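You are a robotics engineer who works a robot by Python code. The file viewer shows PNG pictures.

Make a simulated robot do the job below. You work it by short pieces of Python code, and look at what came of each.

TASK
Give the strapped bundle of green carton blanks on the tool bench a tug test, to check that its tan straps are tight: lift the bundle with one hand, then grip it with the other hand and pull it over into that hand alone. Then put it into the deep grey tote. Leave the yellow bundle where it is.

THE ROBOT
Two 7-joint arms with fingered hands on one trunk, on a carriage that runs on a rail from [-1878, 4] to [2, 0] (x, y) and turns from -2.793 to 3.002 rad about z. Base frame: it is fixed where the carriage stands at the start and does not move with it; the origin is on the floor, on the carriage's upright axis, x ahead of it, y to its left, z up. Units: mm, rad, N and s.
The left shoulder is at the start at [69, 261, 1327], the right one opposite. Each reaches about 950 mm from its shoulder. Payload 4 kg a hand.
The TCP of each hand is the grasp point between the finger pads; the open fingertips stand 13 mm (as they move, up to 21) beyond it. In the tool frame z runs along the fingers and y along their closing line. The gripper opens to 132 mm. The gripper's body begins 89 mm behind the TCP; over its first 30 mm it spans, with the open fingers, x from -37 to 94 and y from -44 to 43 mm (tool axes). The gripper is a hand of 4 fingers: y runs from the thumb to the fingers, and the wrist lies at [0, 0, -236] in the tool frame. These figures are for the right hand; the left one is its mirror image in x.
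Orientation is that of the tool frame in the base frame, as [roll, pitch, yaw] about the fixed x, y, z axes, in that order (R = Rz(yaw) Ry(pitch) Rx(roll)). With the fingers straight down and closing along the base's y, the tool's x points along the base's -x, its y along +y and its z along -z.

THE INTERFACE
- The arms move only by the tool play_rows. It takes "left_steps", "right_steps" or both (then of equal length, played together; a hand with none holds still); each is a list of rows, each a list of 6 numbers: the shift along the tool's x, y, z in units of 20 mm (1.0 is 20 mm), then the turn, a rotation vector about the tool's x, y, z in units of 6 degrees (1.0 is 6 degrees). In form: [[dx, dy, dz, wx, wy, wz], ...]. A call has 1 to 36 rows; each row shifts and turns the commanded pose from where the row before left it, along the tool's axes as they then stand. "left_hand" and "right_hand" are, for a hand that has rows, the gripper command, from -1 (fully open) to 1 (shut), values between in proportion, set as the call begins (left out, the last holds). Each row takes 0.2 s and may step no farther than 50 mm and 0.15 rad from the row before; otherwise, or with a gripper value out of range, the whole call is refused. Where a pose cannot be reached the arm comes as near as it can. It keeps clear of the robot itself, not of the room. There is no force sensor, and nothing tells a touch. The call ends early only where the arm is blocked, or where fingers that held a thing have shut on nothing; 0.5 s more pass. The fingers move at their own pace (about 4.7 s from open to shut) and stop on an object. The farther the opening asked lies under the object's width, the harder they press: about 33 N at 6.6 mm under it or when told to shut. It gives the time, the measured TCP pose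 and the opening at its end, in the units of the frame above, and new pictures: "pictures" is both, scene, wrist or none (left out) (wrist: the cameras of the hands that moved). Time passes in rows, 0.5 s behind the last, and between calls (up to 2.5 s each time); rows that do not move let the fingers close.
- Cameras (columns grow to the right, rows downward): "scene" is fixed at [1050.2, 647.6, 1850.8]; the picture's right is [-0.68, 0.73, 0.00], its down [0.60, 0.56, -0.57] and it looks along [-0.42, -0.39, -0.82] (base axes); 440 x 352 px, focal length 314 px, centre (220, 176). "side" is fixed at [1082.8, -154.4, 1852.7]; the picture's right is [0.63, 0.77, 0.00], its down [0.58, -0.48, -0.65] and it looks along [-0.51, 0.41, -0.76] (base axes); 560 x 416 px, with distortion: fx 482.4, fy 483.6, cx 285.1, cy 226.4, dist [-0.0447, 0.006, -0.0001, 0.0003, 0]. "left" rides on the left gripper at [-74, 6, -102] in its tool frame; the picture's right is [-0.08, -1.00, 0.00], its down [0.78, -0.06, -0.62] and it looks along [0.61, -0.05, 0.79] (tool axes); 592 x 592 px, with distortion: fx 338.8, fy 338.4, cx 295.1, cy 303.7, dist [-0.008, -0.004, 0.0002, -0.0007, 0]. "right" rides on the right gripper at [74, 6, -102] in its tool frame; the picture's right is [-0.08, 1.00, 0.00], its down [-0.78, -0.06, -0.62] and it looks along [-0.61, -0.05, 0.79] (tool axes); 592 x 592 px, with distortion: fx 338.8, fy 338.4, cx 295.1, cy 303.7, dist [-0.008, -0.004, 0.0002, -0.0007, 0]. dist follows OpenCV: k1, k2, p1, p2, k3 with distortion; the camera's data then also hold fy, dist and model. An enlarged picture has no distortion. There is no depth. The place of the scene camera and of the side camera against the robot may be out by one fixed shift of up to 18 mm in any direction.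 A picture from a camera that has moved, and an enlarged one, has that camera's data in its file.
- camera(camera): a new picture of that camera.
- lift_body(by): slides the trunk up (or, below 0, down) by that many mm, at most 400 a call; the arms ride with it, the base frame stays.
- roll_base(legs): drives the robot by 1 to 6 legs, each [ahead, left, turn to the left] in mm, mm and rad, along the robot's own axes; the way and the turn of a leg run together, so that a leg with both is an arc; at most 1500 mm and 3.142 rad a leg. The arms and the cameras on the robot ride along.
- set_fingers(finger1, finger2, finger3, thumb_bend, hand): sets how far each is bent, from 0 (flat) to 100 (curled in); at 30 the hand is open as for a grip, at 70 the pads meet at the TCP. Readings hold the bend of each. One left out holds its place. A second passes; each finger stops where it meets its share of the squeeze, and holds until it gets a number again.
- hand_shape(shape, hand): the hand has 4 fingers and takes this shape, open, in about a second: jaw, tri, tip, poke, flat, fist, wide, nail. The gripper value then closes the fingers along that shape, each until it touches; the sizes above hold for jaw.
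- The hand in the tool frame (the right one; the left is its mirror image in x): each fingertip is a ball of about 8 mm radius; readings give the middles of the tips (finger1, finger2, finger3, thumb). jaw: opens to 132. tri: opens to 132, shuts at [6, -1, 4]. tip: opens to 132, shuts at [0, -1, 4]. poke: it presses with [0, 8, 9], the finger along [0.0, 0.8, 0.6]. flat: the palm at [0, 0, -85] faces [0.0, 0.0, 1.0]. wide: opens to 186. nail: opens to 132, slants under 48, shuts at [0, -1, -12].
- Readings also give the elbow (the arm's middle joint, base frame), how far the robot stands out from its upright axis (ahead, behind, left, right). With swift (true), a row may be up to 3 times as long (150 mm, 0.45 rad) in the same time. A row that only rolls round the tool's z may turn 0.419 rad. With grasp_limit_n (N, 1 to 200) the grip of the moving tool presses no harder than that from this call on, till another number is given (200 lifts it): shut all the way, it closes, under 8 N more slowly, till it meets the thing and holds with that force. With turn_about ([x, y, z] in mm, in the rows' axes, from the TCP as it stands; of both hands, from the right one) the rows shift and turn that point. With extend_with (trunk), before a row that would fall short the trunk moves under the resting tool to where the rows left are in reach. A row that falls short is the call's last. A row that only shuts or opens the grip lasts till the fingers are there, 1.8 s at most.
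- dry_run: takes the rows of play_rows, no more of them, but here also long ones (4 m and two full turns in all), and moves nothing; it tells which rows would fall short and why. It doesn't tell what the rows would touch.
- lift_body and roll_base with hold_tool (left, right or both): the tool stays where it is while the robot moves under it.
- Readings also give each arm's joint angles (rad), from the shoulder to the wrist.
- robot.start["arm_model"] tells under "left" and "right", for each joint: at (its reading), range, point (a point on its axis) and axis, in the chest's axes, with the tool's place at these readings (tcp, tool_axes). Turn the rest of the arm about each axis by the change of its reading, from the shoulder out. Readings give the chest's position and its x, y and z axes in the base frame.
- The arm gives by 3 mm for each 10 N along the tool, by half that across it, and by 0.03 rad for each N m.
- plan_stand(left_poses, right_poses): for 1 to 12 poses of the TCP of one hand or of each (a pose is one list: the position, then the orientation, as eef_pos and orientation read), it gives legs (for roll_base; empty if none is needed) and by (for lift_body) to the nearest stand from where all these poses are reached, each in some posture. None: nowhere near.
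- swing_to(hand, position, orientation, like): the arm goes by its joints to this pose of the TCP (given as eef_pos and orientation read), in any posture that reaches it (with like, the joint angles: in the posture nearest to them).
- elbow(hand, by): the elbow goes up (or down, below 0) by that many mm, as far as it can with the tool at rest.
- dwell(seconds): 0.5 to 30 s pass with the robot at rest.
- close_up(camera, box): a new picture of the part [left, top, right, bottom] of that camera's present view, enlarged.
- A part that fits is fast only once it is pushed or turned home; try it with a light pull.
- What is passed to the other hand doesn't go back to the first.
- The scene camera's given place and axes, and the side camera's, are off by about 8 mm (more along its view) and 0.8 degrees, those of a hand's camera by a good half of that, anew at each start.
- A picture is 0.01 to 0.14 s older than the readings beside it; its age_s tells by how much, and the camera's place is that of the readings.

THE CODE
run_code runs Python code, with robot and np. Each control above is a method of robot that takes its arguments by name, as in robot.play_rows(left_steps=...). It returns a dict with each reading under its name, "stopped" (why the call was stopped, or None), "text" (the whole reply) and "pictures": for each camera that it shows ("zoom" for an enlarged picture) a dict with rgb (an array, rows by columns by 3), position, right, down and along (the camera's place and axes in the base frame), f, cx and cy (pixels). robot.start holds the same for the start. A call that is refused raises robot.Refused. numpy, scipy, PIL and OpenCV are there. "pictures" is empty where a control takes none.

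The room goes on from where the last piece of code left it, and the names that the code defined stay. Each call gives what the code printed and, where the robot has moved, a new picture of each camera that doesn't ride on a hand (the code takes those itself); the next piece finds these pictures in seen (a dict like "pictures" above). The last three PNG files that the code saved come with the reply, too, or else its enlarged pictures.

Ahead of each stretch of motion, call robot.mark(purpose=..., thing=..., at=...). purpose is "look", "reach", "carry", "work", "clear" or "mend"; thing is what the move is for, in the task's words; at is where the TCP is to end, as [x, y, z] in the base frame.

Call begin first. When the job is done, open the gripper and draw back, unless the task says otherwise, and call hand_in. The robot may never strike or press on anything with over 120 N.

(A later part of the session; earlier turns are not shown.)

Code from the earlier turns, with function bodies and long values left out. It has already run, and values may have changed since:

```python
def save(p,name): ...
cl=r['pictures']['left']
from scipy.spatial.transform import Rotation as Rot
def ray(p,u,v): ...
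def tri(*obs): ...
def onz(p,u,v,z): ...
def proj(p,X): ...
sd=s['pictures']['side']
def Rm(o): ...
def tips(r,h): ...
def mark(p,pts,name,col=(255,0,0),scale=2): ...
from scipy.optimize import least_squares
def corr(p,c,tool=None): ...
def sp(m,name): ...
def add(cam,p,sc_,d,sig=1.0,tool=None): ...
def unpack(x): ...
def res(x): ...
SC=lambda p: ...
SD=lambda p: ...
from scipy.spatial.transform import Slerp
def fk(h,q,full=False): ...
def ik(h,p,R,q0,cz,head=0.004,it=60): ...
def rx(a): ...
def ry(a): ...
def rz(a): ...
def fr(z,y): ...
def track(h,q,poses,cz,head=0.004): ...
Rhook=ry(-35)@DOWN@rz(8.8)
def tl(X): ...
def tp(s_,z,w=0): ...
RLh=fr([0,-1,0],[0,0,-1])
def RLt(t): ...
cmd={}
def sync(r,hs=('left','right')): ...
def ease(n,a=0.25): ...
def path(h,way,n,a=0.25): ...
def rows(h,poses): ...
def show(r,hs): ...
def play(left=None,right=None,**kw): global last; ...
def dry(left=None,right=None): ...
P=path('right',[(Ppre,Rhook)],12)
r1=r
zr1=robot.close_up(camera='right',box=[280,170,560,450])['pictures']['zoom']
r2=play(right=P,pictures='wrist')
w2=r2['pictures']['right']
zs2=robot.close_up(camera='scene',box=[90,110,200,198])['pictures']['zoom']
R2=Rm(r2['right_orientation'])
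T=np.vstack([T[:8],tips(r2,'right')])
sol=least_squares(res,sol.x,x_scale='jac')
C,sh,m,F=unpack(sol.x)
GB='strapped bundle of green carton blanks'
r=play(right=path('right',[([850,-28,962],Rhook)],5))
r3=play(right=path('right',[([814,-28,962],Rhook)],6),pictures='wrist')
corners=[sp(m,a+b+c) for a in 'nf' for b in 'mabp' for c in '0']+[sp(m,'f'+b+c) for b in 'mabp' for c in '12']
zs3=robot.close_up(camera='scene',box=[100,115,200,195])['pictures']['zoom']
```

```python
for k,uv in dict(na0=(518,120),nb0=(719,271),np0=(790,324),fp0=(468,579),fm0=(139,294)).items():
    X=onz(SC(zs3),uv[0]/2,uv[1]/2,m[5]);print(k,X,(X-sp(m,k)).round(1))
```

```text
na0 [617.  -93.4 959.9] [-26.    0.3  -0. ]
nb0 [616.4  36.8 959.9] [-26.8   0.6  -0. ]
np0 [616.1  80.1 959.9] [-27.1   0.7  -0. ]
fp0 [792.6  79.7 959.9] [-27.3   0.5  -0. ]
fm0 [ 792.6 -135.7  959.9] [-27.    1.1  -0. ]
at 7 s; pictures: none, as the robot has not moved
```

```python
robot.mark(purpose='work',thing=GB,at=[776,-28,962])
r4=play(right=path('right',[([776,-28,961.5],Rhook)],6))
zs4=robot.close_up(camera='scene',box=[105,110,205,190])['pictures']['zoom']; mark(SC(zs4),[c-[65,0,0] for c in corners[:8]]+corners[8:],'c.png')
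def digit(w,sign):
    a=np.radians([np.interp(w,[0,29,50,132],v) for v in([10.8,14,18,36],[-19,-11,-4,20],[-53,-36,-25,9])])
    P=[np.array([28.,-92])]
    for l,t in zip((52,33.7,23.4),a): P.append(P[-1]+l*np.array([np.sin(t),np.cos(t)]))
    P=np.array(P);P[:,0]*=sign;return P
def spheres(h,w):
    S=[];mx=1 if h=='right' else -1
    for x,sg in((23,1),(0,1),(-23,1),(0,-1)):
        D=digit(w,sg)
        for i in range(3):
            for t in(0,.5): y,z=D[i]+(D[i+1]-D[i])*t;S.append([x,y,z,11 if i<2 else 10])
        S.append([x,*D[3],8.5])
    S+=[[0,0,-125,48],[0,0,-170,42],[0,0,-236,58],[mx*76,6,-104,22],[-mx*50,0,-120,20]]
    return np.array(S)
def boxd(X,lo,hi):
    d=np.maximum(np.array(lo)-X,X-np.array(hi));return np.linalg.norm(np.maximum(d,0),axis=-1)+np.minimum(d.max(-1),0)
Rp=ry(8)@fr([1,0,0],[0,0,1])
sl=Slerp([0,1],Rot.from_matrix([Rhook,Rp]))
Ppin=np.array([542,-28,966.])
P=path('right',[([772,-28,1000],sl(.04).as_matrix()),([660,-28,1045],sl(.5).as_matrix()),([548,-28,1015],sl(.92).as_matrix()),(Ppin,Rp)],18,a=.2)
for i,(p,R) in enumerate(P):
    S=spheres('right',max(72,132-28*.2*i));X=p+S[:,:3]@R.T
    print(p.round(),[round((boxd(X,lo,hi)-S[:,3]).min()) for lo,hi in[([578,-137,931],[755,80,960]),([599,-900,860],[1300,795,902]),([550,155,902],[910,600,1081])]])
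dry(right=P+[(Ppin+[70,0,0],Rp)])
```

```text
t 9.2 stopped None chest [-0.3, 0.7, 1226.0]
right [777.7 -29.9 962.8] err [ 1.7 -1.9  1.3] [-0.1  0.1  0.2] w 131.6 bend [30.0, 30.0, 30.0, 30.0] q [1.466, 0.197, -1.716, 1.363, 0.901, -1.199, -0.07] elbow [437.2, -303.5, 1179.7]
 tips [[770.8, 47.0, 951.9], [789.4, 43.3, 965.5], [808.2, 39.9, 977.9], [771.1, -104.4, 953.8]]
[776. -28. 967.] [0, 45, 98]
[775. -28. 983.] [8, 60, 100]
[ 771.  -28. 1001.] [19, 75, 102]
[ 762.  -28. 1014.] [23, 81, 104]
[ 746.  -28. 1025.] [28, 86, 107]
[ 726.  -28. 1034.] [32, 90, 110]
[ 703.  -28. 1040.] [35, 93, 114]
[ 681.  -28. 1044.] [36, 94, 118]
[ 660.  -28. 1045.] [35, 93, 116]
[ 638.  -28. 1044.] [33, 91, 114]
[ 614.  -28. 1041.] [30, 88, 116]
[ 589.  -28. 1036.] [25, 84, 122]
[ 568.  -28. 1029.] [19, 80, 128]
[ 553.  -28. 1021.] [19, 78, 133]
[ 546.  -28. 1009.] [20, 70, 133]
[543. -28. 987.] [21, 56, 133]
[542. -28. 971.] [22, 48, 132]
[542. -28. 966.] [23, 46, 132]
max step 70.00000000000013 0.12199300061127302
every row is in reach
right fingertips at the last pose, as now bent (base frame): [[627.0, -6.0, 1039.0], [627.0, -29.0, 1039.0], [627.0, -52.0, 1039.0], [606.0, -29.0, 892.0]]
at 9 s; pictures: scene, side, c.png
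```

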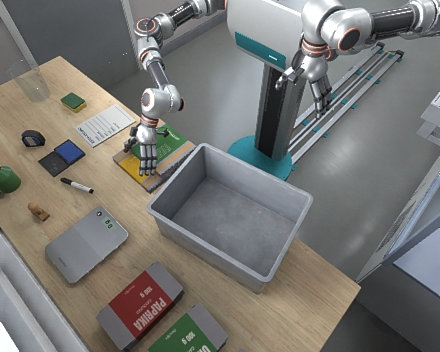

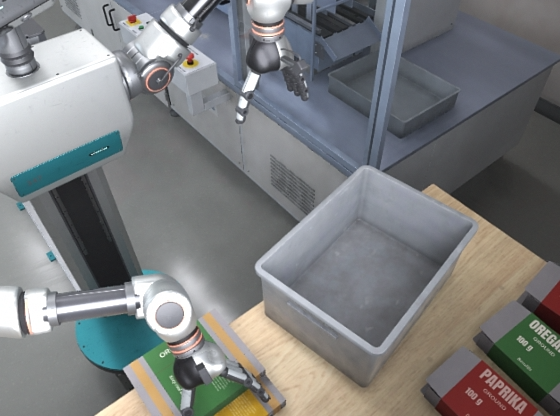

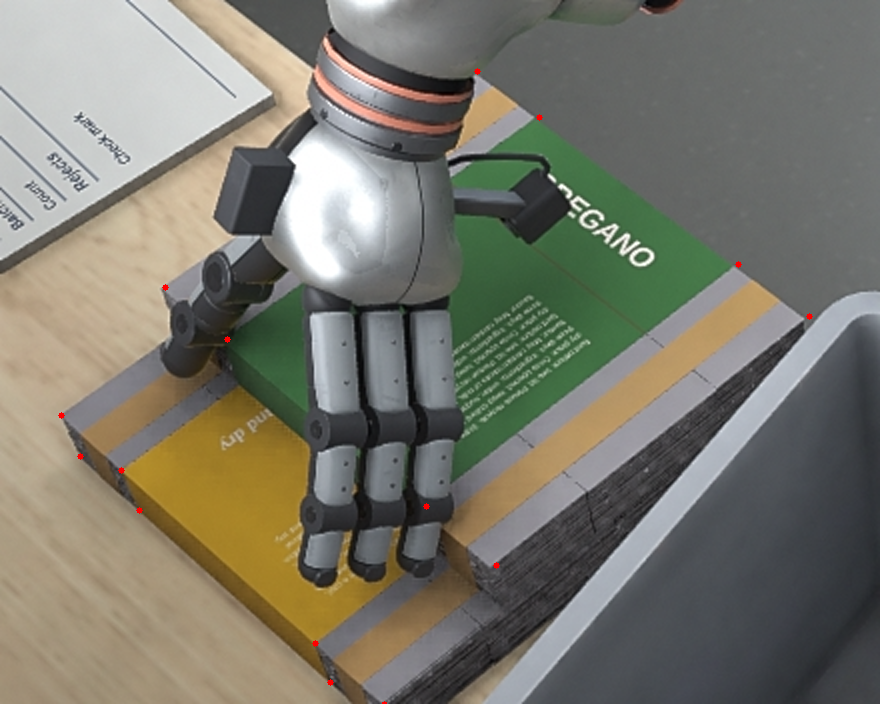

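```python
robot.mark(purpose='reach',thing=GB,at=[542,-28,966])
r5=play(right=P,right_hand=-0.09,pictures='wrist')
def RC(r,p): return corr(p,C['right'],Rm(r['right_orientation']))
g=[sp(m,'n'+b+c)-[64,0,0] for b in 'mabp' for c in '01']+[sp(m,'n'+b+c) for b in 'mabp' for c in '12']+[[599,y,902] for y in(-200,-100,-50,0)]
w5=RC(r5,r5['pictures']['right']);mark(w5,g+list(tips(r5,'right')),'a.png',scale=2)
zd5=robot.close_up(camera='side',box=[70,270,270,416])['pictures']['zoom']; mark(SD(zd5),g+list(tips(r5,'right')),'b.png',scale=1)
print(r5['right_fingertips'])
```

```text
t 13.1 stopped None chest [-1.0, 1.2, 1228.2]
right [540.9 -29.9 964.9] err [-1.1 -1.9 -1.1] [-0.1 -0.1 -0.2] w 71.4 bend [48.0, 48.0, 48.0, 48.0] q [0.824, 0.358, -1.745, 1.99, -0.668, -1.721, 1.662] elbow [329.4, -361.4, 980.5]
 tips [[551.7, -7.0, 1007.9], [551.8, -30.0, 1007.9], [551.7, -52.5, 1007.6], [538.7, -30.1, 918.6]]
[[22.9, 44.1, 4.7], [-0.1, 44.1, 4.9], [-22.6, 43.7, 4.9], [-0.1, -46.2, 4.2]]
at 13 s; pictures: scene, side, a.png, b.png
```

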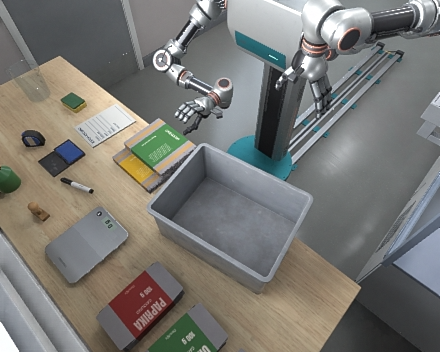

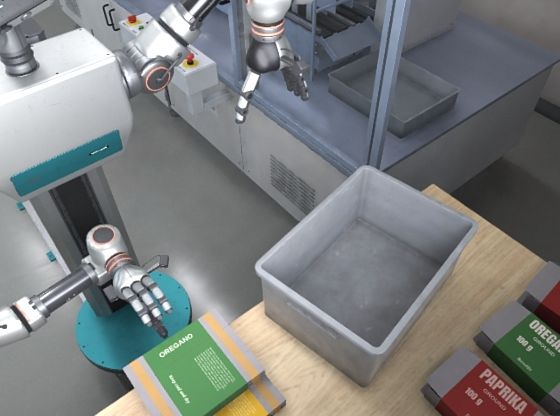

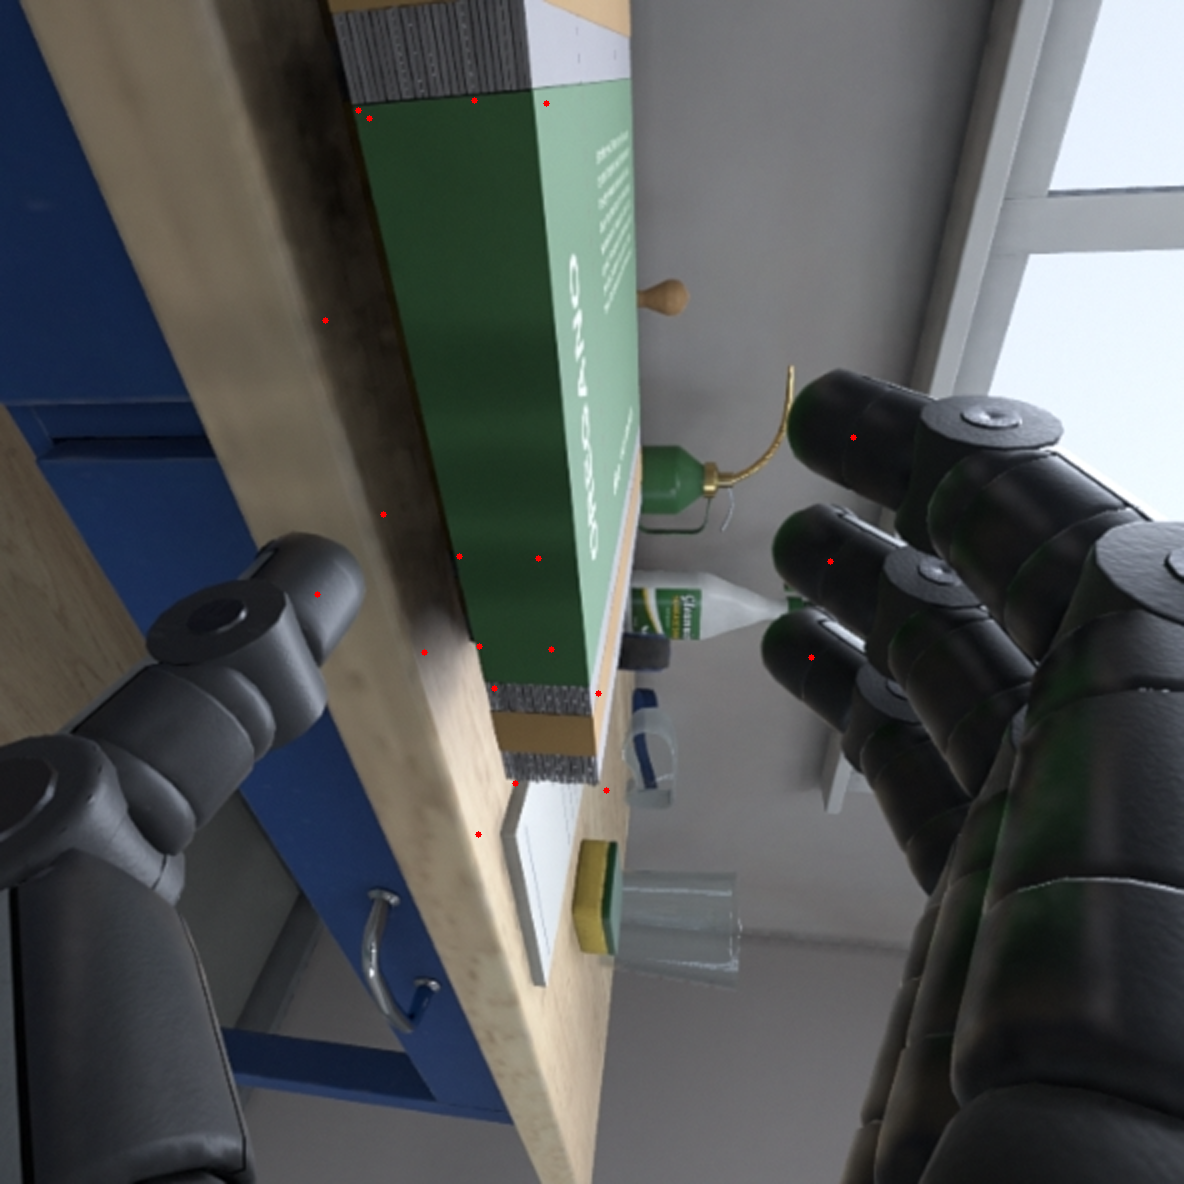

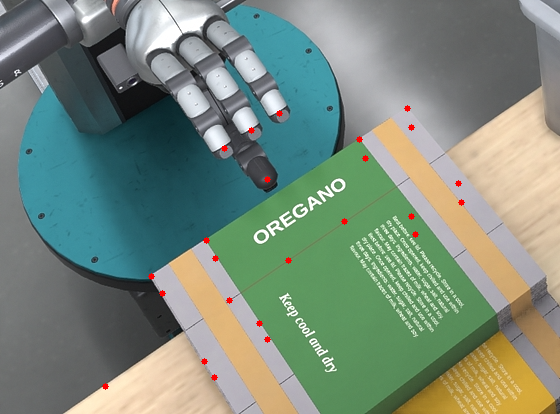

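```python
def onplane(p,u,v,P0,n):
    o,d=ray(p,u,v);return o+d*((np.array(P0)-o)@n)/(d@n)
for k,uv in dict(nb0=(532,89),nb1=(352,103),na0=(589,686),na1=(484,683),nm0=(598,783),nm1=(507,777)).items(): print(k,onplane(w5,uv[0]/2,uv[1]/2,[579.5,0,0],np.array([1,0,0])).round(1))
for uv in[(205,0),(300,310),(420,690),(520,1010)]: print('bench',onplane(w5,uv[0]/2,uv[1]/2,[599,0,0],np.array([1,0,0])).round(1))
print('yellow foot',onplane(w5,316/2,0,[643,0,0],np.array([1,0,0])).round(1),onplane(w5,395/2,310/2,[643,0,0],np.array([1,0,0])).round(1))
R5=Rm(r5['right_orientation']);P5=np.array(r5['right_eef_pos'])
for k,uv,x in[('t tip',(314,585),0),('t dip',(218,614),12),('t pip',(-2,795),13),('f tip',(853,433),23),('f dip',(991,416),33)]:
    X=onplane(w5,uv[0]/2,uv[1]/2,P5+R5[:,0]*x,R5[:,0]);print(k,X.round(1),(R5.T@(X-P5)).round(1))
for k,uv in dict(nm0=(151,277),np0=(407,110),fp0=(546,280),fb0=(497,317)).items(): print(k,onz(SD(zd5),*uv,959))
```

```text
nb0 [579.5  38.1 957.8]
nb1 [579.5  38.3 928.3]
na0 [579.5 -91.7 957.6]
na1 [579.5 -92.4 927.9]
nm0 [ 579.5 -134.4  957.5]
nm1 [ 579.5 -134.4  928.3]
bench [599.   54.6 897.2]
bench [599.    2.4 896.8]
bench [ 599.  -117.2  896.7]
bench [ 599.  -376.7  895.4]
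yellow foot [643.   56.8 897.9] [643.   -9.7 899.5]
t tip [541.2 -30.  916.8] [  0.  -47.6   6.9]
t dip [518.1 -17.9 917.2] [ 12.  -50.3 -16.1]
t pip [485.6 -16.8 911.3] [ 13.  -60.7 -47.4]
f tip [ 553.    -6.9 1008.1] [23.  44.5  6. ]
f dip [ 535.5    3.2 1019.9] [ 33.   53.7 -13. ]
nm0 [ 579.  -137.3  959. ]
np0 [580.6  78.4 959. ]
fp0 [758.5  76.7 959. ]
fb0 [758.2  34.1 959. ]
at 13 s; pictures: none, as the robot has not moved
```

```python
robot.mark(purpose='reach',thing=GB,at=[623,-27,962.5])
r6=play(right=path('right',[([562,-27.5,962.5],Rp),([623,-27,962.5],Rp)],6),pictures='wrist')
w6=RC(r6,r6['pictures']['right']);mark(w6,list(tips(r6,'right')),'a.png',scale=2)
```

```text
t 14.7 stopped None chest [-0.8, -0.8, 1227.4]
right [623.5 -27.2 962.5] err [ 0.5 -0.2  0. ] [-0.2 -0.1 -0.2] w 71.4 bend [48.0, 48.0, 48.0, 48.0] q [0.906, 0.347, -1.682, 1.808, -0.562, -1.536, 1.716] elbow [350.8, -358.9, 1003.9]
 tips [[634.3, -4.2, 1005.4], [634.4, -27.2, 1005.5], [634.3, -49.7, 1005.2], [621.3, -27.5, 916.2]]
at 15 s; pictures: scene, side, a.png
```

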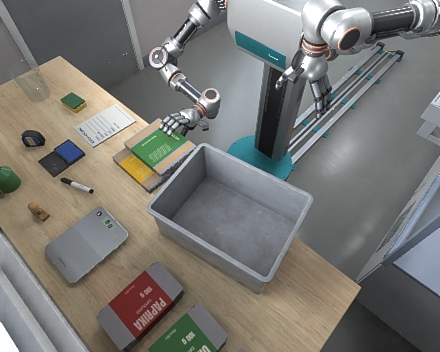

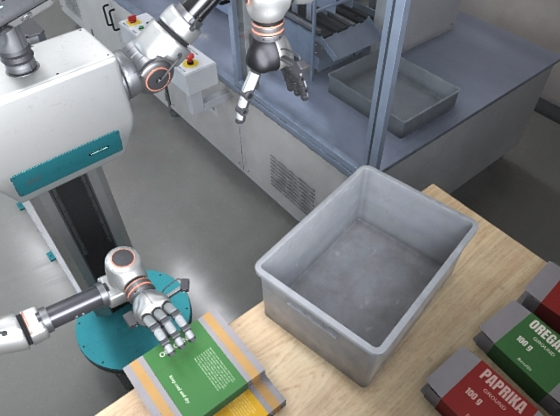

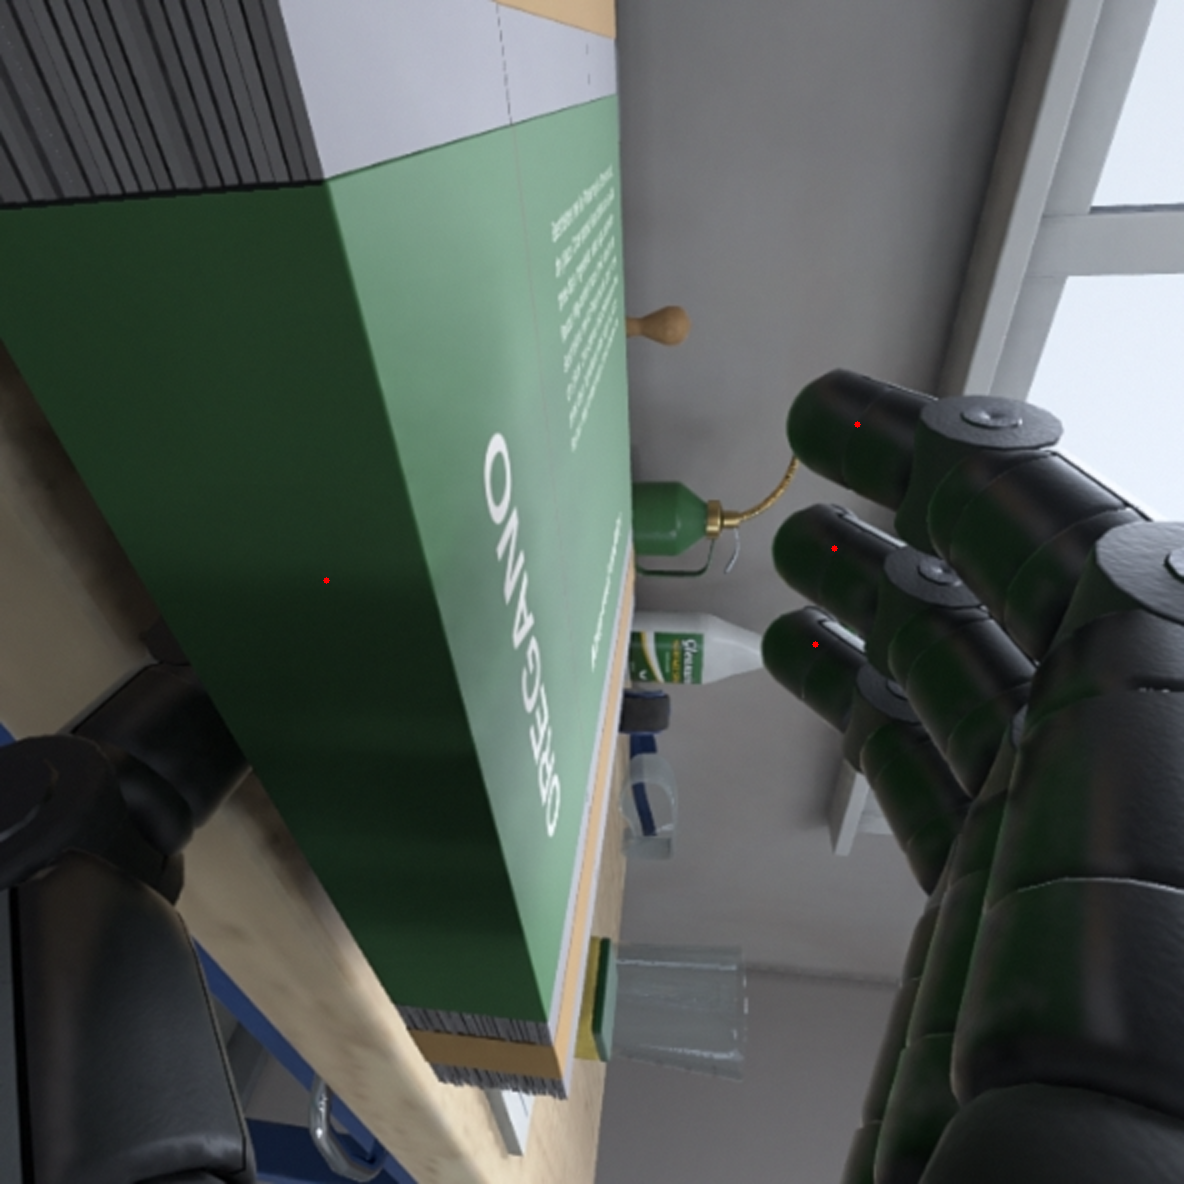

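```python
Rg=ry(4)@fr([1,0,0],[0,0,1])
robot.mark(purpose='reach',thing=GB,at=[624,-27,960])
Pg=path('right',[([624,-27,960],Rg)],6);Pg+=[Pg[-1]]*5
r7=play(right=Pg,right_hand=1,pictures='wrist');print(r7['right_fingertips'])
w7=RC(r7,r7['pictures']['right']);mark(w7,list(tips(r7,'right')),'a.png',scale=1)
```

```text
t 17.4 stopped None chest [-0.7, -0.8, 1227.4]
right [624.2 -28.3 961.6] err [ 0.2 -1.3  1.6] [ 0.1  0.4 -0.1] w 32.0 bend [69.0, 69.0, 69.0, 51.0] q [0.895, 0.347, -1.7, 1.768, -0.641, -1.524, 1.761] elbow [348.8, -358.8, 997.4]
 tips [[630.2, -4.8, 970.8], [630.1, -28.6, 969.7], [629.9, -51.8, 970.0], [624.7, -27.9, 921.0]]
[[23.5, 9.6, 5.2], [-0.3, 8.5, 5.3], [-23.5, 8.9, 5.1], [0.3, -40.4, 3.6]]
at 17 s; pictures: scene, side, a.png
```

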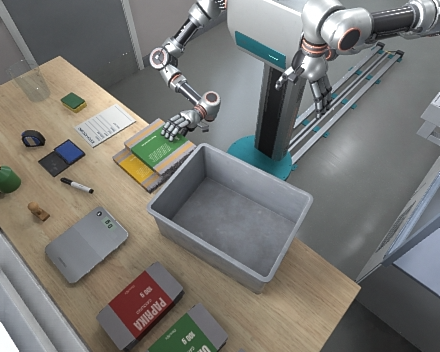

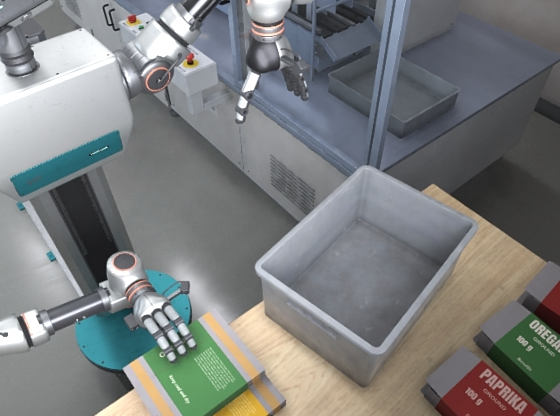

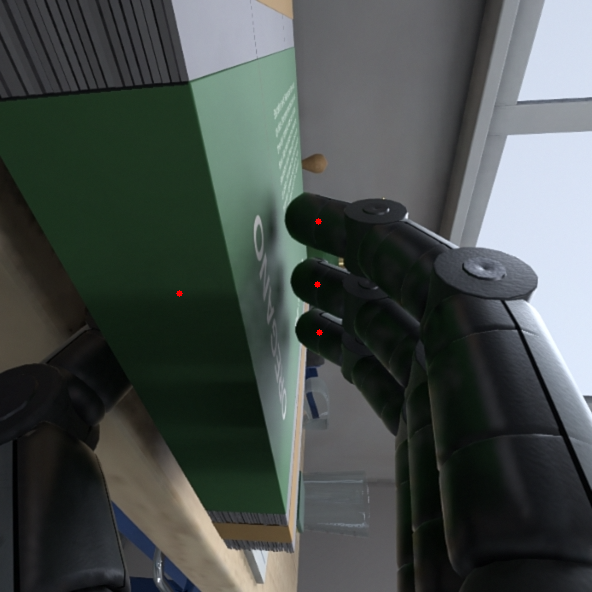

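```python
r=robot.camera(camera='right');print(r['text']);mark(r['pictures']['right'],[],'a.png',scale=1)
```

```text
taken
at 18 s; pictures: a.png
```

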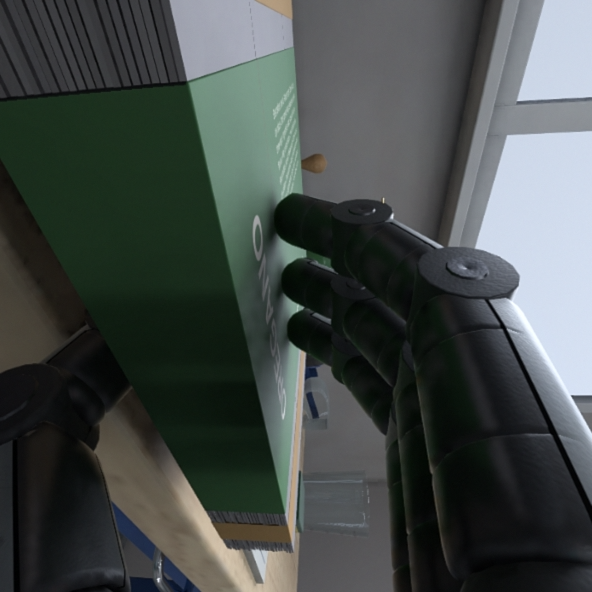

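```python
robot.mark(purpose='carry',thing=GB,at=[624,-27,1005])
Pl=[cmd['right']]*2+path('right',[([624,-27,1005],ry(1)@fr([1,0,0],[0,0,1]))],7)
r8=play(right=Pl,pictures='wrist');print(r8['right_fingertips'])
w8=RC(r8,r8['pictures']['right']);mark(w8,list(tips(r8,'right')),'a.png',scale=2)
zs8=robot.close_up(camera='scene',box=[105,95,215,195])['pictures']['zoom']; mark(SC(zs8),corners[8:],'c.png')
```

```text
t 19.8 stopped None chest [-0.4, -0.7, 1226.7]
right [ 625.1  -28.5 1004.4] err [ 1.1 -1.5 -0.6] [0.2 0.3 0.1] w 24.5 bend [71.0, 71.0, 71.0, 53.0] q [0.941, 0.356, -1.679, 1.831, -0.644, -1.552, 1.714] elbow [356.8, -361.2, 1010.0]
 tips [[629.7, -5.8, 1009.8], [630.0, -28.3, 1010.8], [630.4, -51.9, 1010.2], [626.6, -28.9, 968.3]]
[[22.7, 5.4, 4.5], [0.2, 6.5, 4.8], [-23.4, 6.0, 5.1], [-0.5, -36.1, 2.3]]
at 20 s; pictures: scene, side, a.png, c.png
```

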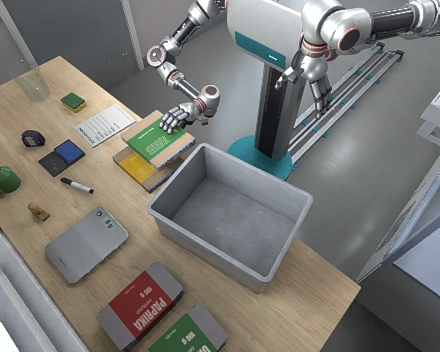

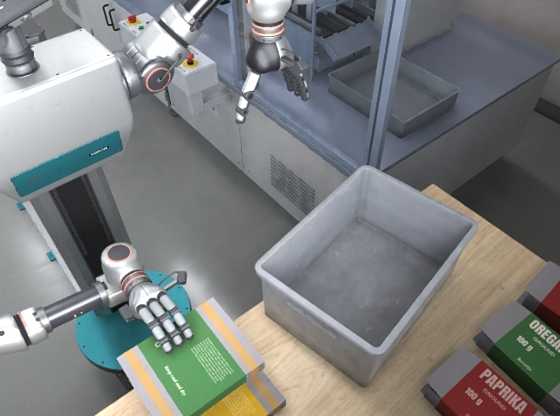

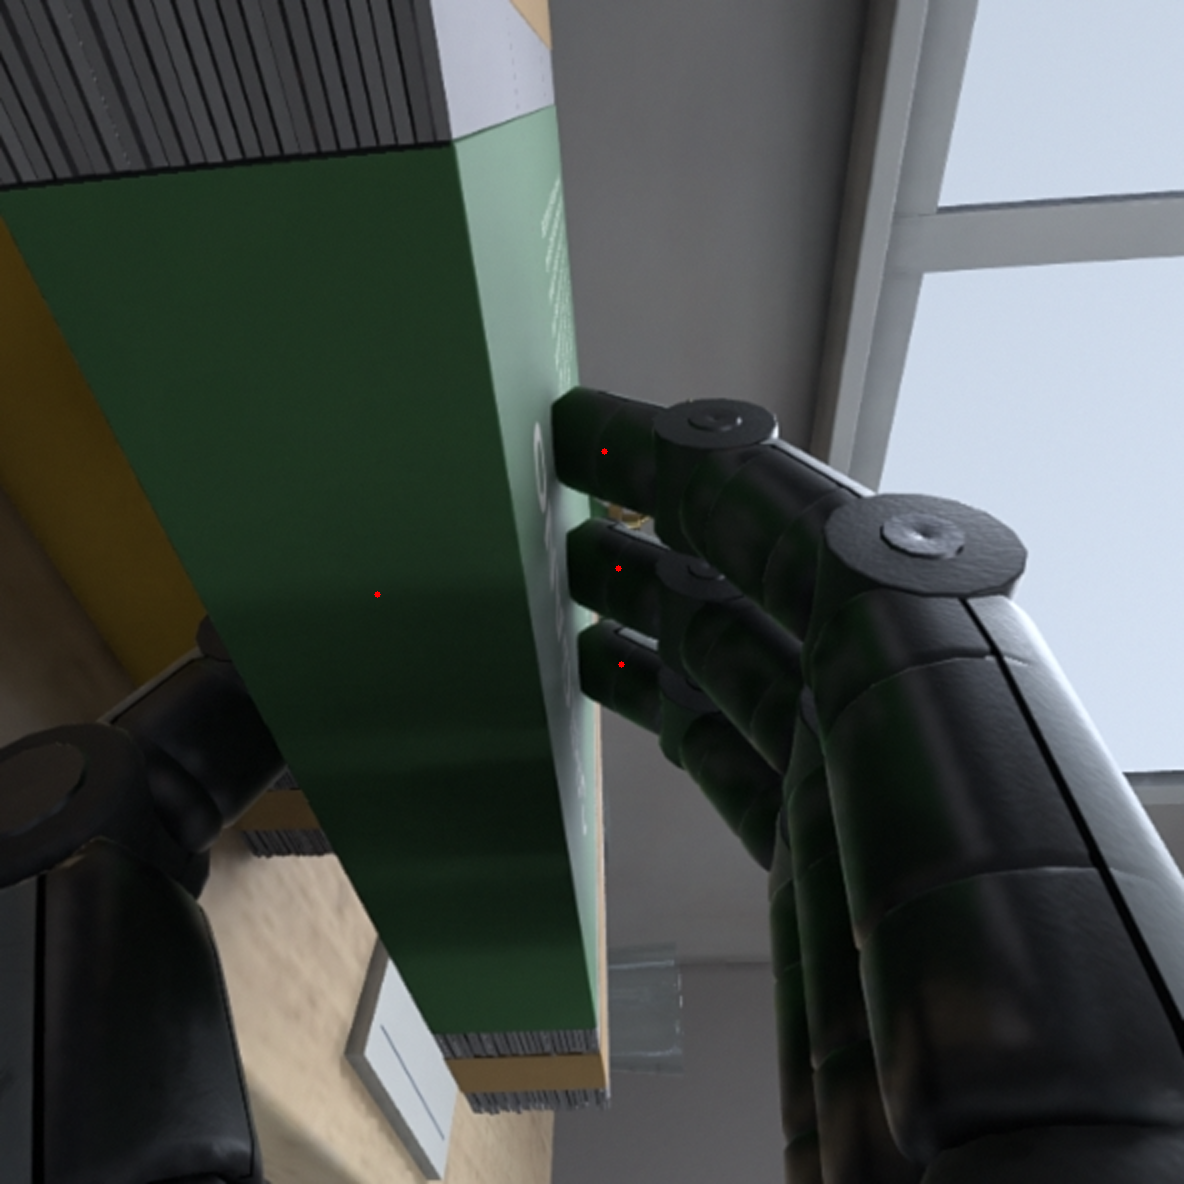

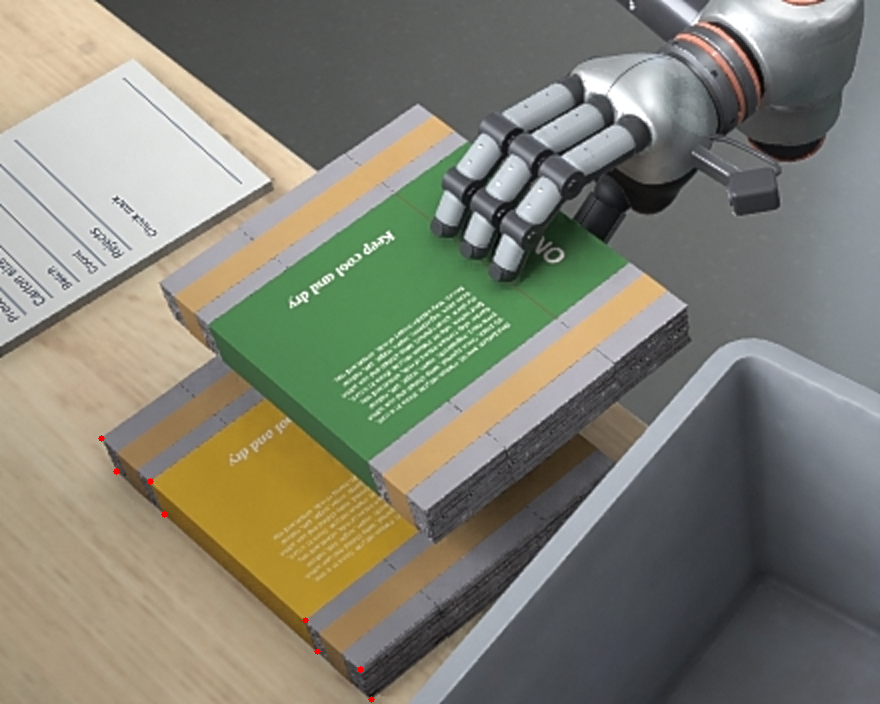

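```python
LX,LY,TH=176.6,216.,29.2
def bp(k): return np.array([{'n':-LX/2,'f':LX/2}[k[0]],{'m':-LY/2,'p':LY/2,'a':-65,'b':65}[k[1]],TH/2-TH*int(k[2])])
def fitb(views,p0,R0):
    def f(x):
        R=Rot.from_rotvec(x[3:]).as_matrix()@R0;o=[]
        for p,sc_,sig,d in views:
            for k,uv in d.items(): o+=list((proj(p,x[:3]+R@bp(k))-np.array(uv)/sc_)/sig)
        return o
    so=least_squares(f,np.r_[p0,0,0,0],x_scale='jac');print('res',np.round(so.fun,1))
    return so.x[:3],Rot.from_rotvec(so.x[3:]).as_matrix()@R0
pb,Rb=fitb([(SC(zs8),2,1,dict(nm0=(418,104),fm0=(161,283),fp0=(425,511),np0=(688,305),nb0=(629,263),fa0=(208,324),fb0=(368,461),fp1=(434,541),fb1=(379,496))),(w8,2,5,dict(nb0=(454,141),fb0=(555,105),na0=(596,1029),na1=(435,1033)))],[668,-28,990],np.eye(3))
def pose(r,h): return np.array(r[h+'_eef_pos']),Rm(r[h+'_orientation'])
p8,R8=pose(r8,'right');inR=(R8.T@(pb-p8),R8.T@Rb)
print(pb,Rot.from_matrix(Rb).as_euler('xyz',degrees=True),inR)
RH=fr([0,1,0],[0,0,1]);PH=np.array([655,-25,1215.])
P=path('right',[([630,-32,1090],rz(18)@fr([1,0,0],[0,0,1])),(PH,RH)],20)
print([p.round().tolist() for p,R in P]);dry(right=P)
q=r8['right_joint angles']
for p,R in P:
    q,e,ea,el=ik('right',p,R,q,1227,it=10);print(q.round(2),round(e,1),el.round())
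```

```text
res [ 1.1  1.4 -0.5 -0.9 -0.2 -0.6  0.   1.6  1.3  1.4  0.8 -0.1  0.3  0.2  0.5  1.7  0.6  0.2  1.9  2.1  1.3  0.6  0.4  0.1  0.4  0. ]
[669.072 -29.906 988.389] [ 0.207  0.658 -0.999] (array([ -1.566, -15.025,  44.313]), array([[-0.02 ,  1.   ,  0.   ],
       [ 0.011,  0.   ,  1.   ],
       [ 1.   ,  0.02 , -0.011]]))
[[624.0, -27.0, 1008.0], [625.0, -28.0, 1015.0], [625.0, -29.0, 1028.0], [626.0, -30.0, 1045.0], [628.0, -31.0, 1065.0], [629.0, -32.0, 1085.0], [631.0, -32.0, 1101.0], [633.0, -32.0, 1116.0], [635.0, -32.0, 1131.0], [637.0, -32.0, 1145.0], [639.0, -31.0, 1159.0], [641.0, -31.0, 1171.0], [644.0, -31.0, 1183.0], [646.0, -30.0, 1193.0], [648.0, -29.0, 1201.0], [651.0, -28.0, 1208.0], [653.0, -27.0, 1211.0], [654.0, -26.0, 1214.0], [655.0, -25.0, 1215.0], [655.0, -25.0, 1215.0]]
max step 20.556550681965923 0.11245172655146422
every row is in reach
right fingertips at the last pose, as now bent (base frame): [[632.0, -21.0, 1222.0], [655.0, -21.0, 1222.0], [678.0, -21.0, 1222.0], [655.0, -23.0, 1180.0]]
[ 0.92  0.36 -1.65  1.83 -0.66 -1.54  1.69] 0.0 [ 354. -362. 1008.]
[ 0.91  0.38 -1.63  1.86 -0.66 -1.5   1.67] 0.0 [ 352. -368. 1007.]
[ 0.92  0.41 -1.61  1.89 -0.66 -1.45  1.65] 0.0 [ 351. -378. 1011.]
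[ 0.93  0.45 -1.58  1.94 -0.64 -1.39  1.62] 0.0 [ 350. -392. 1019.]
[ 0.96  0.5  -1.56  1.99 -0.61 -1.3   1.61] 0.0 [ 350. -409. 1031.]
[ 0.99  0.55 -1.54  2.04 -0.57 -1.2   1.6 ] 0.0 [ 349. -427. 1045.]
[ 1.02  0.61 -1.52  2.06 -0.54 -1.06  1.6 ] 0.0 [ 346. -448. 1060.]
[ 1.06  0.68 -1.5   2.07 -0.5  -0.89  1.61] 0.0 [ 341. -468. 1076.]
[ 1.09  0.73 -1.48  2.06 -0.47 -0.71  1.63] 0.0 [ 336. -484. 1091.]
[ 1.12  0.77 -1.45  2.03 -0.44 -0.52  1.64] 0.0 [ 331. -496. 1104.]
[ 1.14  0.8  -1.42  1.98 -0.41 -0.33  1.65] 0.0 [ 329. -503. 1113.]
[ 1.16  0.81 -1.38  1.92 -0.38 -0.14  1.65] 0.0 [ 329. -506. 1120.]
[ 1.18  0.8  -1.36  1.84 -0.35  0.05  1.64] 0.0 [ 333. -504. 1126.]
[ 1.21  0.78 -1.34  1.75 -0.31  0.23  1.62] 0.0 [ 340. -499. 1132.]
[ 1.24  0.75 -1.35  1.65 -0.27  0.42  1.61] 0.0 [ 350. -491. 1139.]
[ 1.28  0.72 -1.36  1.55 -0.24  0.58  1.59] 0.0 [ 360. -480. 1146.]
[ 1.3   0.68 -1.37  1.46 -0.22  0.7   1.58] 0.0 [ 370. -469. 1151.]
[ 1.32  0.65 -1.38  1.4  -0.2   0.8   1.57] 0.0 [ 377. -459. 1155.]
[ 1.33  0.63 -1.39  1.35 -0.19  0.85  1.57] 0.0 [ 381. -453. 1157.]
[ 1.33  0.62 -1.39  1.34 -0.19  0.87  1.57] 0.0 [ 382. -451. 1158.]
at 20 s; pictures: scene, side
```

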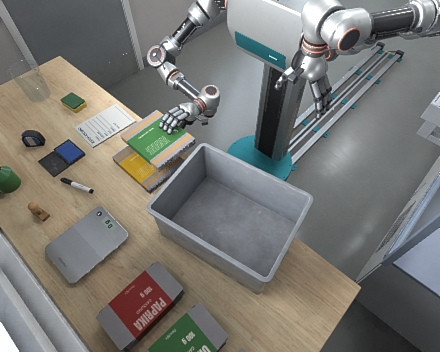

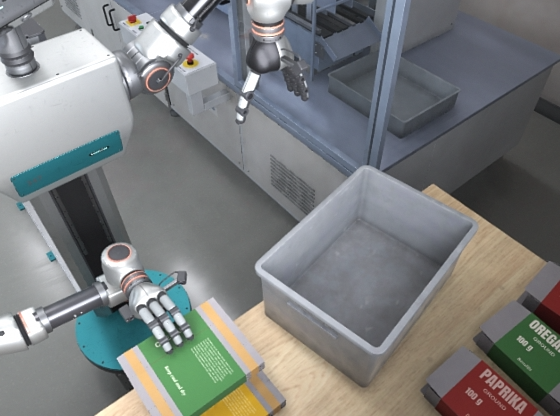

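```python
sync(r8,('left',));print(cmd['left'][0],r8['left_joint angles'])
PLpre=np.array([650,170,1200.])
dry(left=path('left',[(PLpre,RLh)],16)+[([655,70,1200],RLh),([655,170,1205],RLh),(tp(-40,1240,-8),RLt(45)),(tp(-70,1035,-8),RLt(55)),(tp(-5,925,-8),RLt(60)),(tp(25,925,-8),RLt(70))])
q0=np.array(r8['left_joint angles'])
for seed in ([1.7,0.87,-2.08,1.33,0.34,1.2,-1.97],[1.35,0.87,-1.45,1.25,-0.1,1.2,-1.66],[1.95,0.7,-2.5,1.3,0.7,1.3,-2.2],[1.95,0.73,-2.24,1.15,-2.64,-1.31,1.32]):
    q1,e,ea,el=ik('left',PLpre,RLh,seed,1227,it=12);print(q1.round(2),e,el.round())
    for u in np.linspace(0,1,9):
        p,R,Pj,A=fk('left',q0+(q1-q0)*u,True);print('  ',(p+[0,0,1227]).round(),R[:,2].round(2),(Pj[3]+[0,0,1227]).round())
```

```text
[ 422.8  364.5 1260.1] [-0.199, 2.239, 0.482, 1.766, -0.885, 1.63, -1.122]
Traceback (most recent call last):
  File "code27", line 4, in <module>
    dry(left=path('left',[(PLpre,RLh)],16)+[([655,70,1200],RLh),([655,170,1205],RLh),(tp(-40,1240,-8),RLt(45)),(tp(-70,1035,-8),RLt(55)),(tp(-5,925,-8),RLt(60)),(tp(25,925,-8),RLt(70))])
    ~~~^^^^^^^^^^^^^^^^^^^^^^^^^^^^^^^^^^^^^^^^^^^^^^^^^^^^^^^^^^^^^^^^^^^^^^^^^^^^^^^^^^^^^^^^^^^^^^^^^^^^^^^^^^^^^^^^^^^^^^^^^^^^^^^^^^^^^^^^^^^^^^^^^^^^^^^^^^^^^^^^^^^^^^^^^^^^^^^^^^^
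  File "code14", line 38, in dry
    kw={h+'_steps':rows(h,P) for h,P in(('left',left),('right',right)) if P is not None}
                   ~~~~^^^^^
  File "code14", line 19, in rows
    out.append([float(x) for x in np.r_[R.T@(p1-p)/20,np.degrees(Rot.from_matrix(R.T@R1).as_rotvec())/6]]);p,R=p1,R1
                                             ~~^~
TypeError: unsupported operand type(s) for -: 'list' and 'list'
at 20 s; pictures: none, as the robot has not moved
```

```python
def rows(h,poses):
    p,R=cmd[h];out=[]
    for p1,R1 in poses:
        p1=np.array(p1,float)
        out.append([float(x) for x in np.r_[R.T@(p1-p)/20,np.degrees(Rot.from_matrix(R.T@R1).as_rotvec())/6]]);p,R=p1,R1
    return out
dry(left=path('left',[(PLpre,RLh)],16)+[([655,70,1200],RLh),([655,170,1205],RLh),(tp(-40,1240,-8),RLt(45)),(tp(-70,1035,-8),RLt(55)),(tp(-5,925,-8),RLt(60)),(tp(25,925,-8),RLt(70))])
q0=np.array(r8['left_joint angles'])
for seed in ([1.7,0.87,-2.08,1.33,0.34,1.2,-1.97],[1.35,0.87,-1.45,1.25,-0.1,1.2,-1.66],[1.95,0.7,-2.5,1.3,0.7,1.3,-2.2]):
    q1,e,ea,el=ik('left',PLpre,RLh,seed,1227,it=12);print(q1.round(2),e,el.round())
    for u in np.linspace(0,1,9):
        p,R,Pj,A=fk('left',q0+(q1-q0)*u,True);print('  ',(p+[0,0,1227]).round(),R[:,2].round(2),(Pj[3]+[0,0,1227]).round())
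```

```text
max step 207.1834935510066 0.8046308504190984
left hand would fall short: row 20, 21, 22 (row 20: joint 1, 2 at its end (1 is at the shoulder); short by 34.0 mm and 0.035 rad; another posture of the arm reaches the last pose; with extend_with the robot looks for a place from which the rows are in reach)
left fingertips at the last pose, as now bent (base frame): [[728.0, 472.0, 896.0], [705.0, 468.0, 896.0], [682.0, 464.0, 896.0], [730.0, 330.0, 949.0]]
[ 1.67  0.85 -2.    1.37  0.31  1.12 -1.94] 0.002985719045339455 [ 334.  524. 1242.]
   [ 424.  365. 1262.] [ 0. -0. -1.] [ 145.  545. 1459.]
   [ 415.  408. 1259.] [ 0.05 -0.32 -0.94] [  94.  587. 1409.]
   [ 421.  433. 1246.] [ 0.12 -0.62 -0.78] [  70.  616. 1344.]
   [ 443.  436. 1228.] [ 0.17 -0.83 -0.53] [  75.  632. 1276.]
   [ 481.  417. 1212.] [ 0.17 -0.95 -0.26] [ 108.  633. 1219.]
   [ 529.  374. 1200.] [ 0.13 -0.99 -0.05] [ 162.  621. 1182.]
   [ 577.  309. 1197.] [ 0.07 -1.    0.07] [ 226.  596. 1174.]
   [ 619.  234. 1198.] [ 0.02 -1.    0.08] [ 289.  563. 1195.]
   [ 653.  166. 1200.] [-0. -1. -0.] [ 338.  522. 1242.]
[ 1.34  0.83 -1.44  1.28 -0.1   1.13 -1.66] 3.8462641514779455e-05 [ 333.  518. 1167.]
   [ 424.  365. 1262.] [ 0. -0. -1.] [ 145.  545. 1459.]
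   [ 425.  410. 1261.] [ 0.07 -0.28 -0.96] [ 102.  586. 1410.]
   [ 434.  440. 1249.] [ 0.16 -0.54 -0.83] [  79.  615. 1347.]
   [ 457.  451. 1228.] [ 0.23 -0.74 -0.63] [  82.  631. 1280.]
   [ 492.  439. 1207.] [ 0.25 -0.87 -0.42] [ 108.  633. 1219.]
   [ 537.  402. 1191.] [ 0.23 -0.95 -0.22] [ 155.  621. 1172.]
   [ 584.  340. 1185.] [ 0.16 -0.98 -0.07] [ 214.  596. 1146.]
   [ 625.  259. 1189.] [ 0.08 -1.    0.  ] [ 278.  561. 1145.]
   [ 653.  166. 1200.] [-0. -1.  0.] [ 337.  516. 1167.]
[ 1.87  0.79 -2.33  1.42  0.55  1.16 -2.1 ] 0.02646500759181252 [ 338.  513. 1289.]
   [ 424.  365. 1262.] [ 0. -0. -1.] [ 145.  545. 1459.]
   [ 408.  408. 1257.] [ 0.03 -0.36 -0.93] [  90.  588. 1407.]
   [ 411.  428. 1243.] [ 0.09 -0.68 -0.73] [  66.  618. 1337.]
   [ 434.  425. 1227.] [ 0.12 -0.89 -0.43] [  76.  633. 1266.]
   [ 475.  399. 1213.] [ 0.1  -0.99 -0.14] [ 117.  632. 1210.]
   [ 524.  349. 1204.] [ 0.04 -1.    0.07] [ 178.  616. 1182.]
   [ 572.  282. 1201.] [-0.01 -0.99  0.17] [ 245.  589. 1187.]
   [ 614.  213. 1200.] [-0.04 -0.99  0.14] [ 304.  553. 1225.]
   [ 653.  166. 1200.] [-0. -1. -0.] [ 342.  510. 1289.]
at 20 s; pictures: scene, side
```

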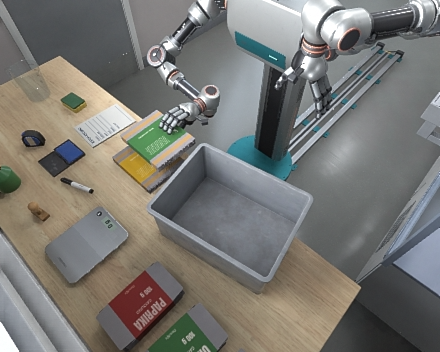

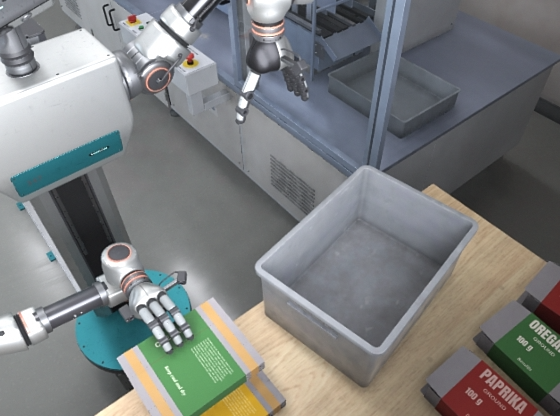

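```python
print('estop',tri((SD(sd),190,57),(cl,172,427)))
print('machine foot',onz(SD(sd),230,160,0),onz(SD(sd),300,220,0),onz(cl,145,105,0),onz(cl,205,520,0))
robot.mark(purpose='carry',thing=GB,at=[float(x) for x in PH])
r9=play(right=P,pictures='wrist');print(r9['right_fingertips'])
w9=RC(r9,r9['pictures']['right']);mark(w9,[],'a.png',scale=1)
```

```text
estop (array([-591.4,  714.9,  804.3]), [1.0, 1.0])
machine foot [-758.1  943.3    0. ] [-143.9  952.5    0. ] [262.3 919.3   0. ] [-3748.7  1041.3     0. ]
t 24.2 stopped None chest [-0.4, -0.8, 1227.1]
right [ 656.3  -24.6 1215.2] err [1.3 0.4 0.2] [-0.2  0.  -0.1] w 24.5 bend [71.0, 71.0, 71.0, 53.0] q [1.269, 0.592, -1.257, 1.311, -0.339, 0.897, 1.662] elbow [382.9, -440.9, 1139.1]
 tips [[633.6, -20.0, 1220.6], [656.1, -19.8, 1221.7], [679.7, -19.5, 1221.2], [656.8, -22.5, 1179.1]]
[[22.7, 5.4, 4.5], [0.2, 6.5, 4.8], [-23.4, 6.0, 5.1], [-0.5, -36.1, 2.3]]
at 24 s; pictures: scene, side, a.png
```

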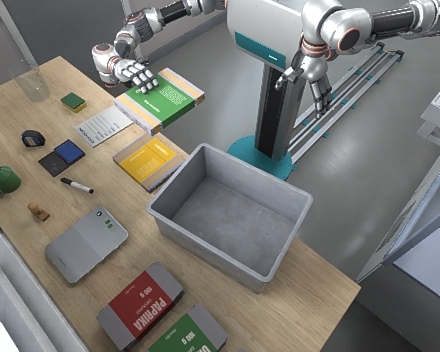

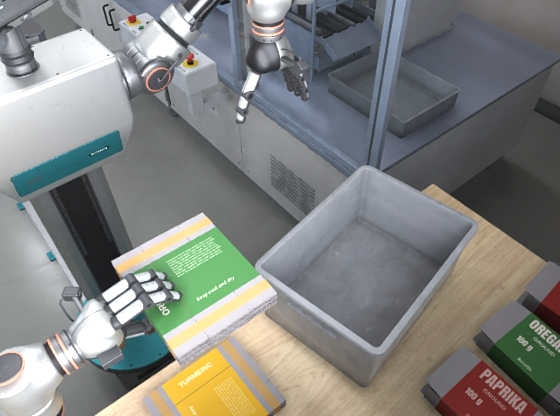

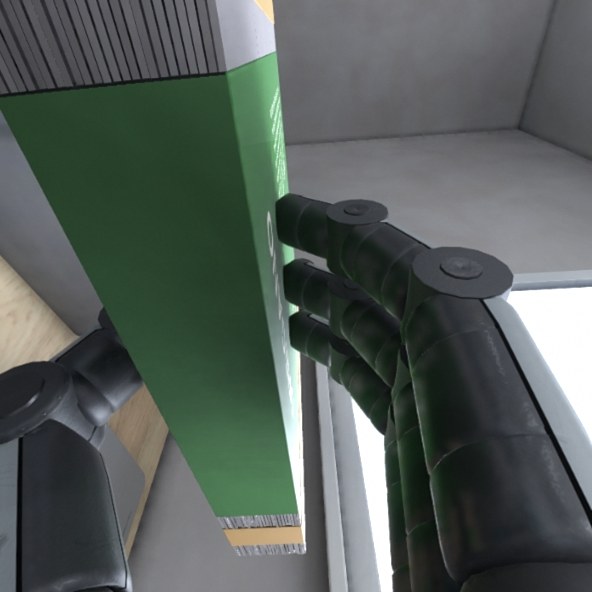

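```python
p9,R9=pose(r9,'right');pb=p9+R9@inR[0];Rb=R9@inR[1]
keys=[a+b+c for a in 'nf' for b in 'mabp' for c in '01']
pts=[pb+Rb@bp(k) for k in keys]
print(pb,Rot.from_matrix(Rb).as_euler('xyz',degrees=True),'far edge mid',pb+Rb@[LX/2,0,0])
for k,uv,x in[('f tip',(600,437),23),('f dip',(714,420),33),('f pip',(924,537),34),('t pip',(20,788),13)]:
    X=onplane(w8,uv[0]/2,uv[1]/2,p8+R8[:,0]*x,R8[:,0]);print(k,(R8.T@(X-p8)).round(1))
zs9=robot.close_up(camera='scene',box=[100,50,220,146])['pictures']['zoom']; mark(SC(zs9),pts,'a.png')
zd9=robot.close_up(camera='side',box=[85,205,305,375])['pictures']['zoom']; mark(SD(zd9),pts,'b.png')
```

```text
[ 657.981   19.645 1199.989] [-0.002 -0.378 88.723] far edge mid [ 659.948  107.922 1200.571]
f tip [23.   4.8  9. ]
f dip [ 33.   19.7 -10.4]
f pip [ 34.   34.  -41.4]
t pip [ 13.  -59.4 -47.9]
at 24 s; pictures: a.png, b.png
```

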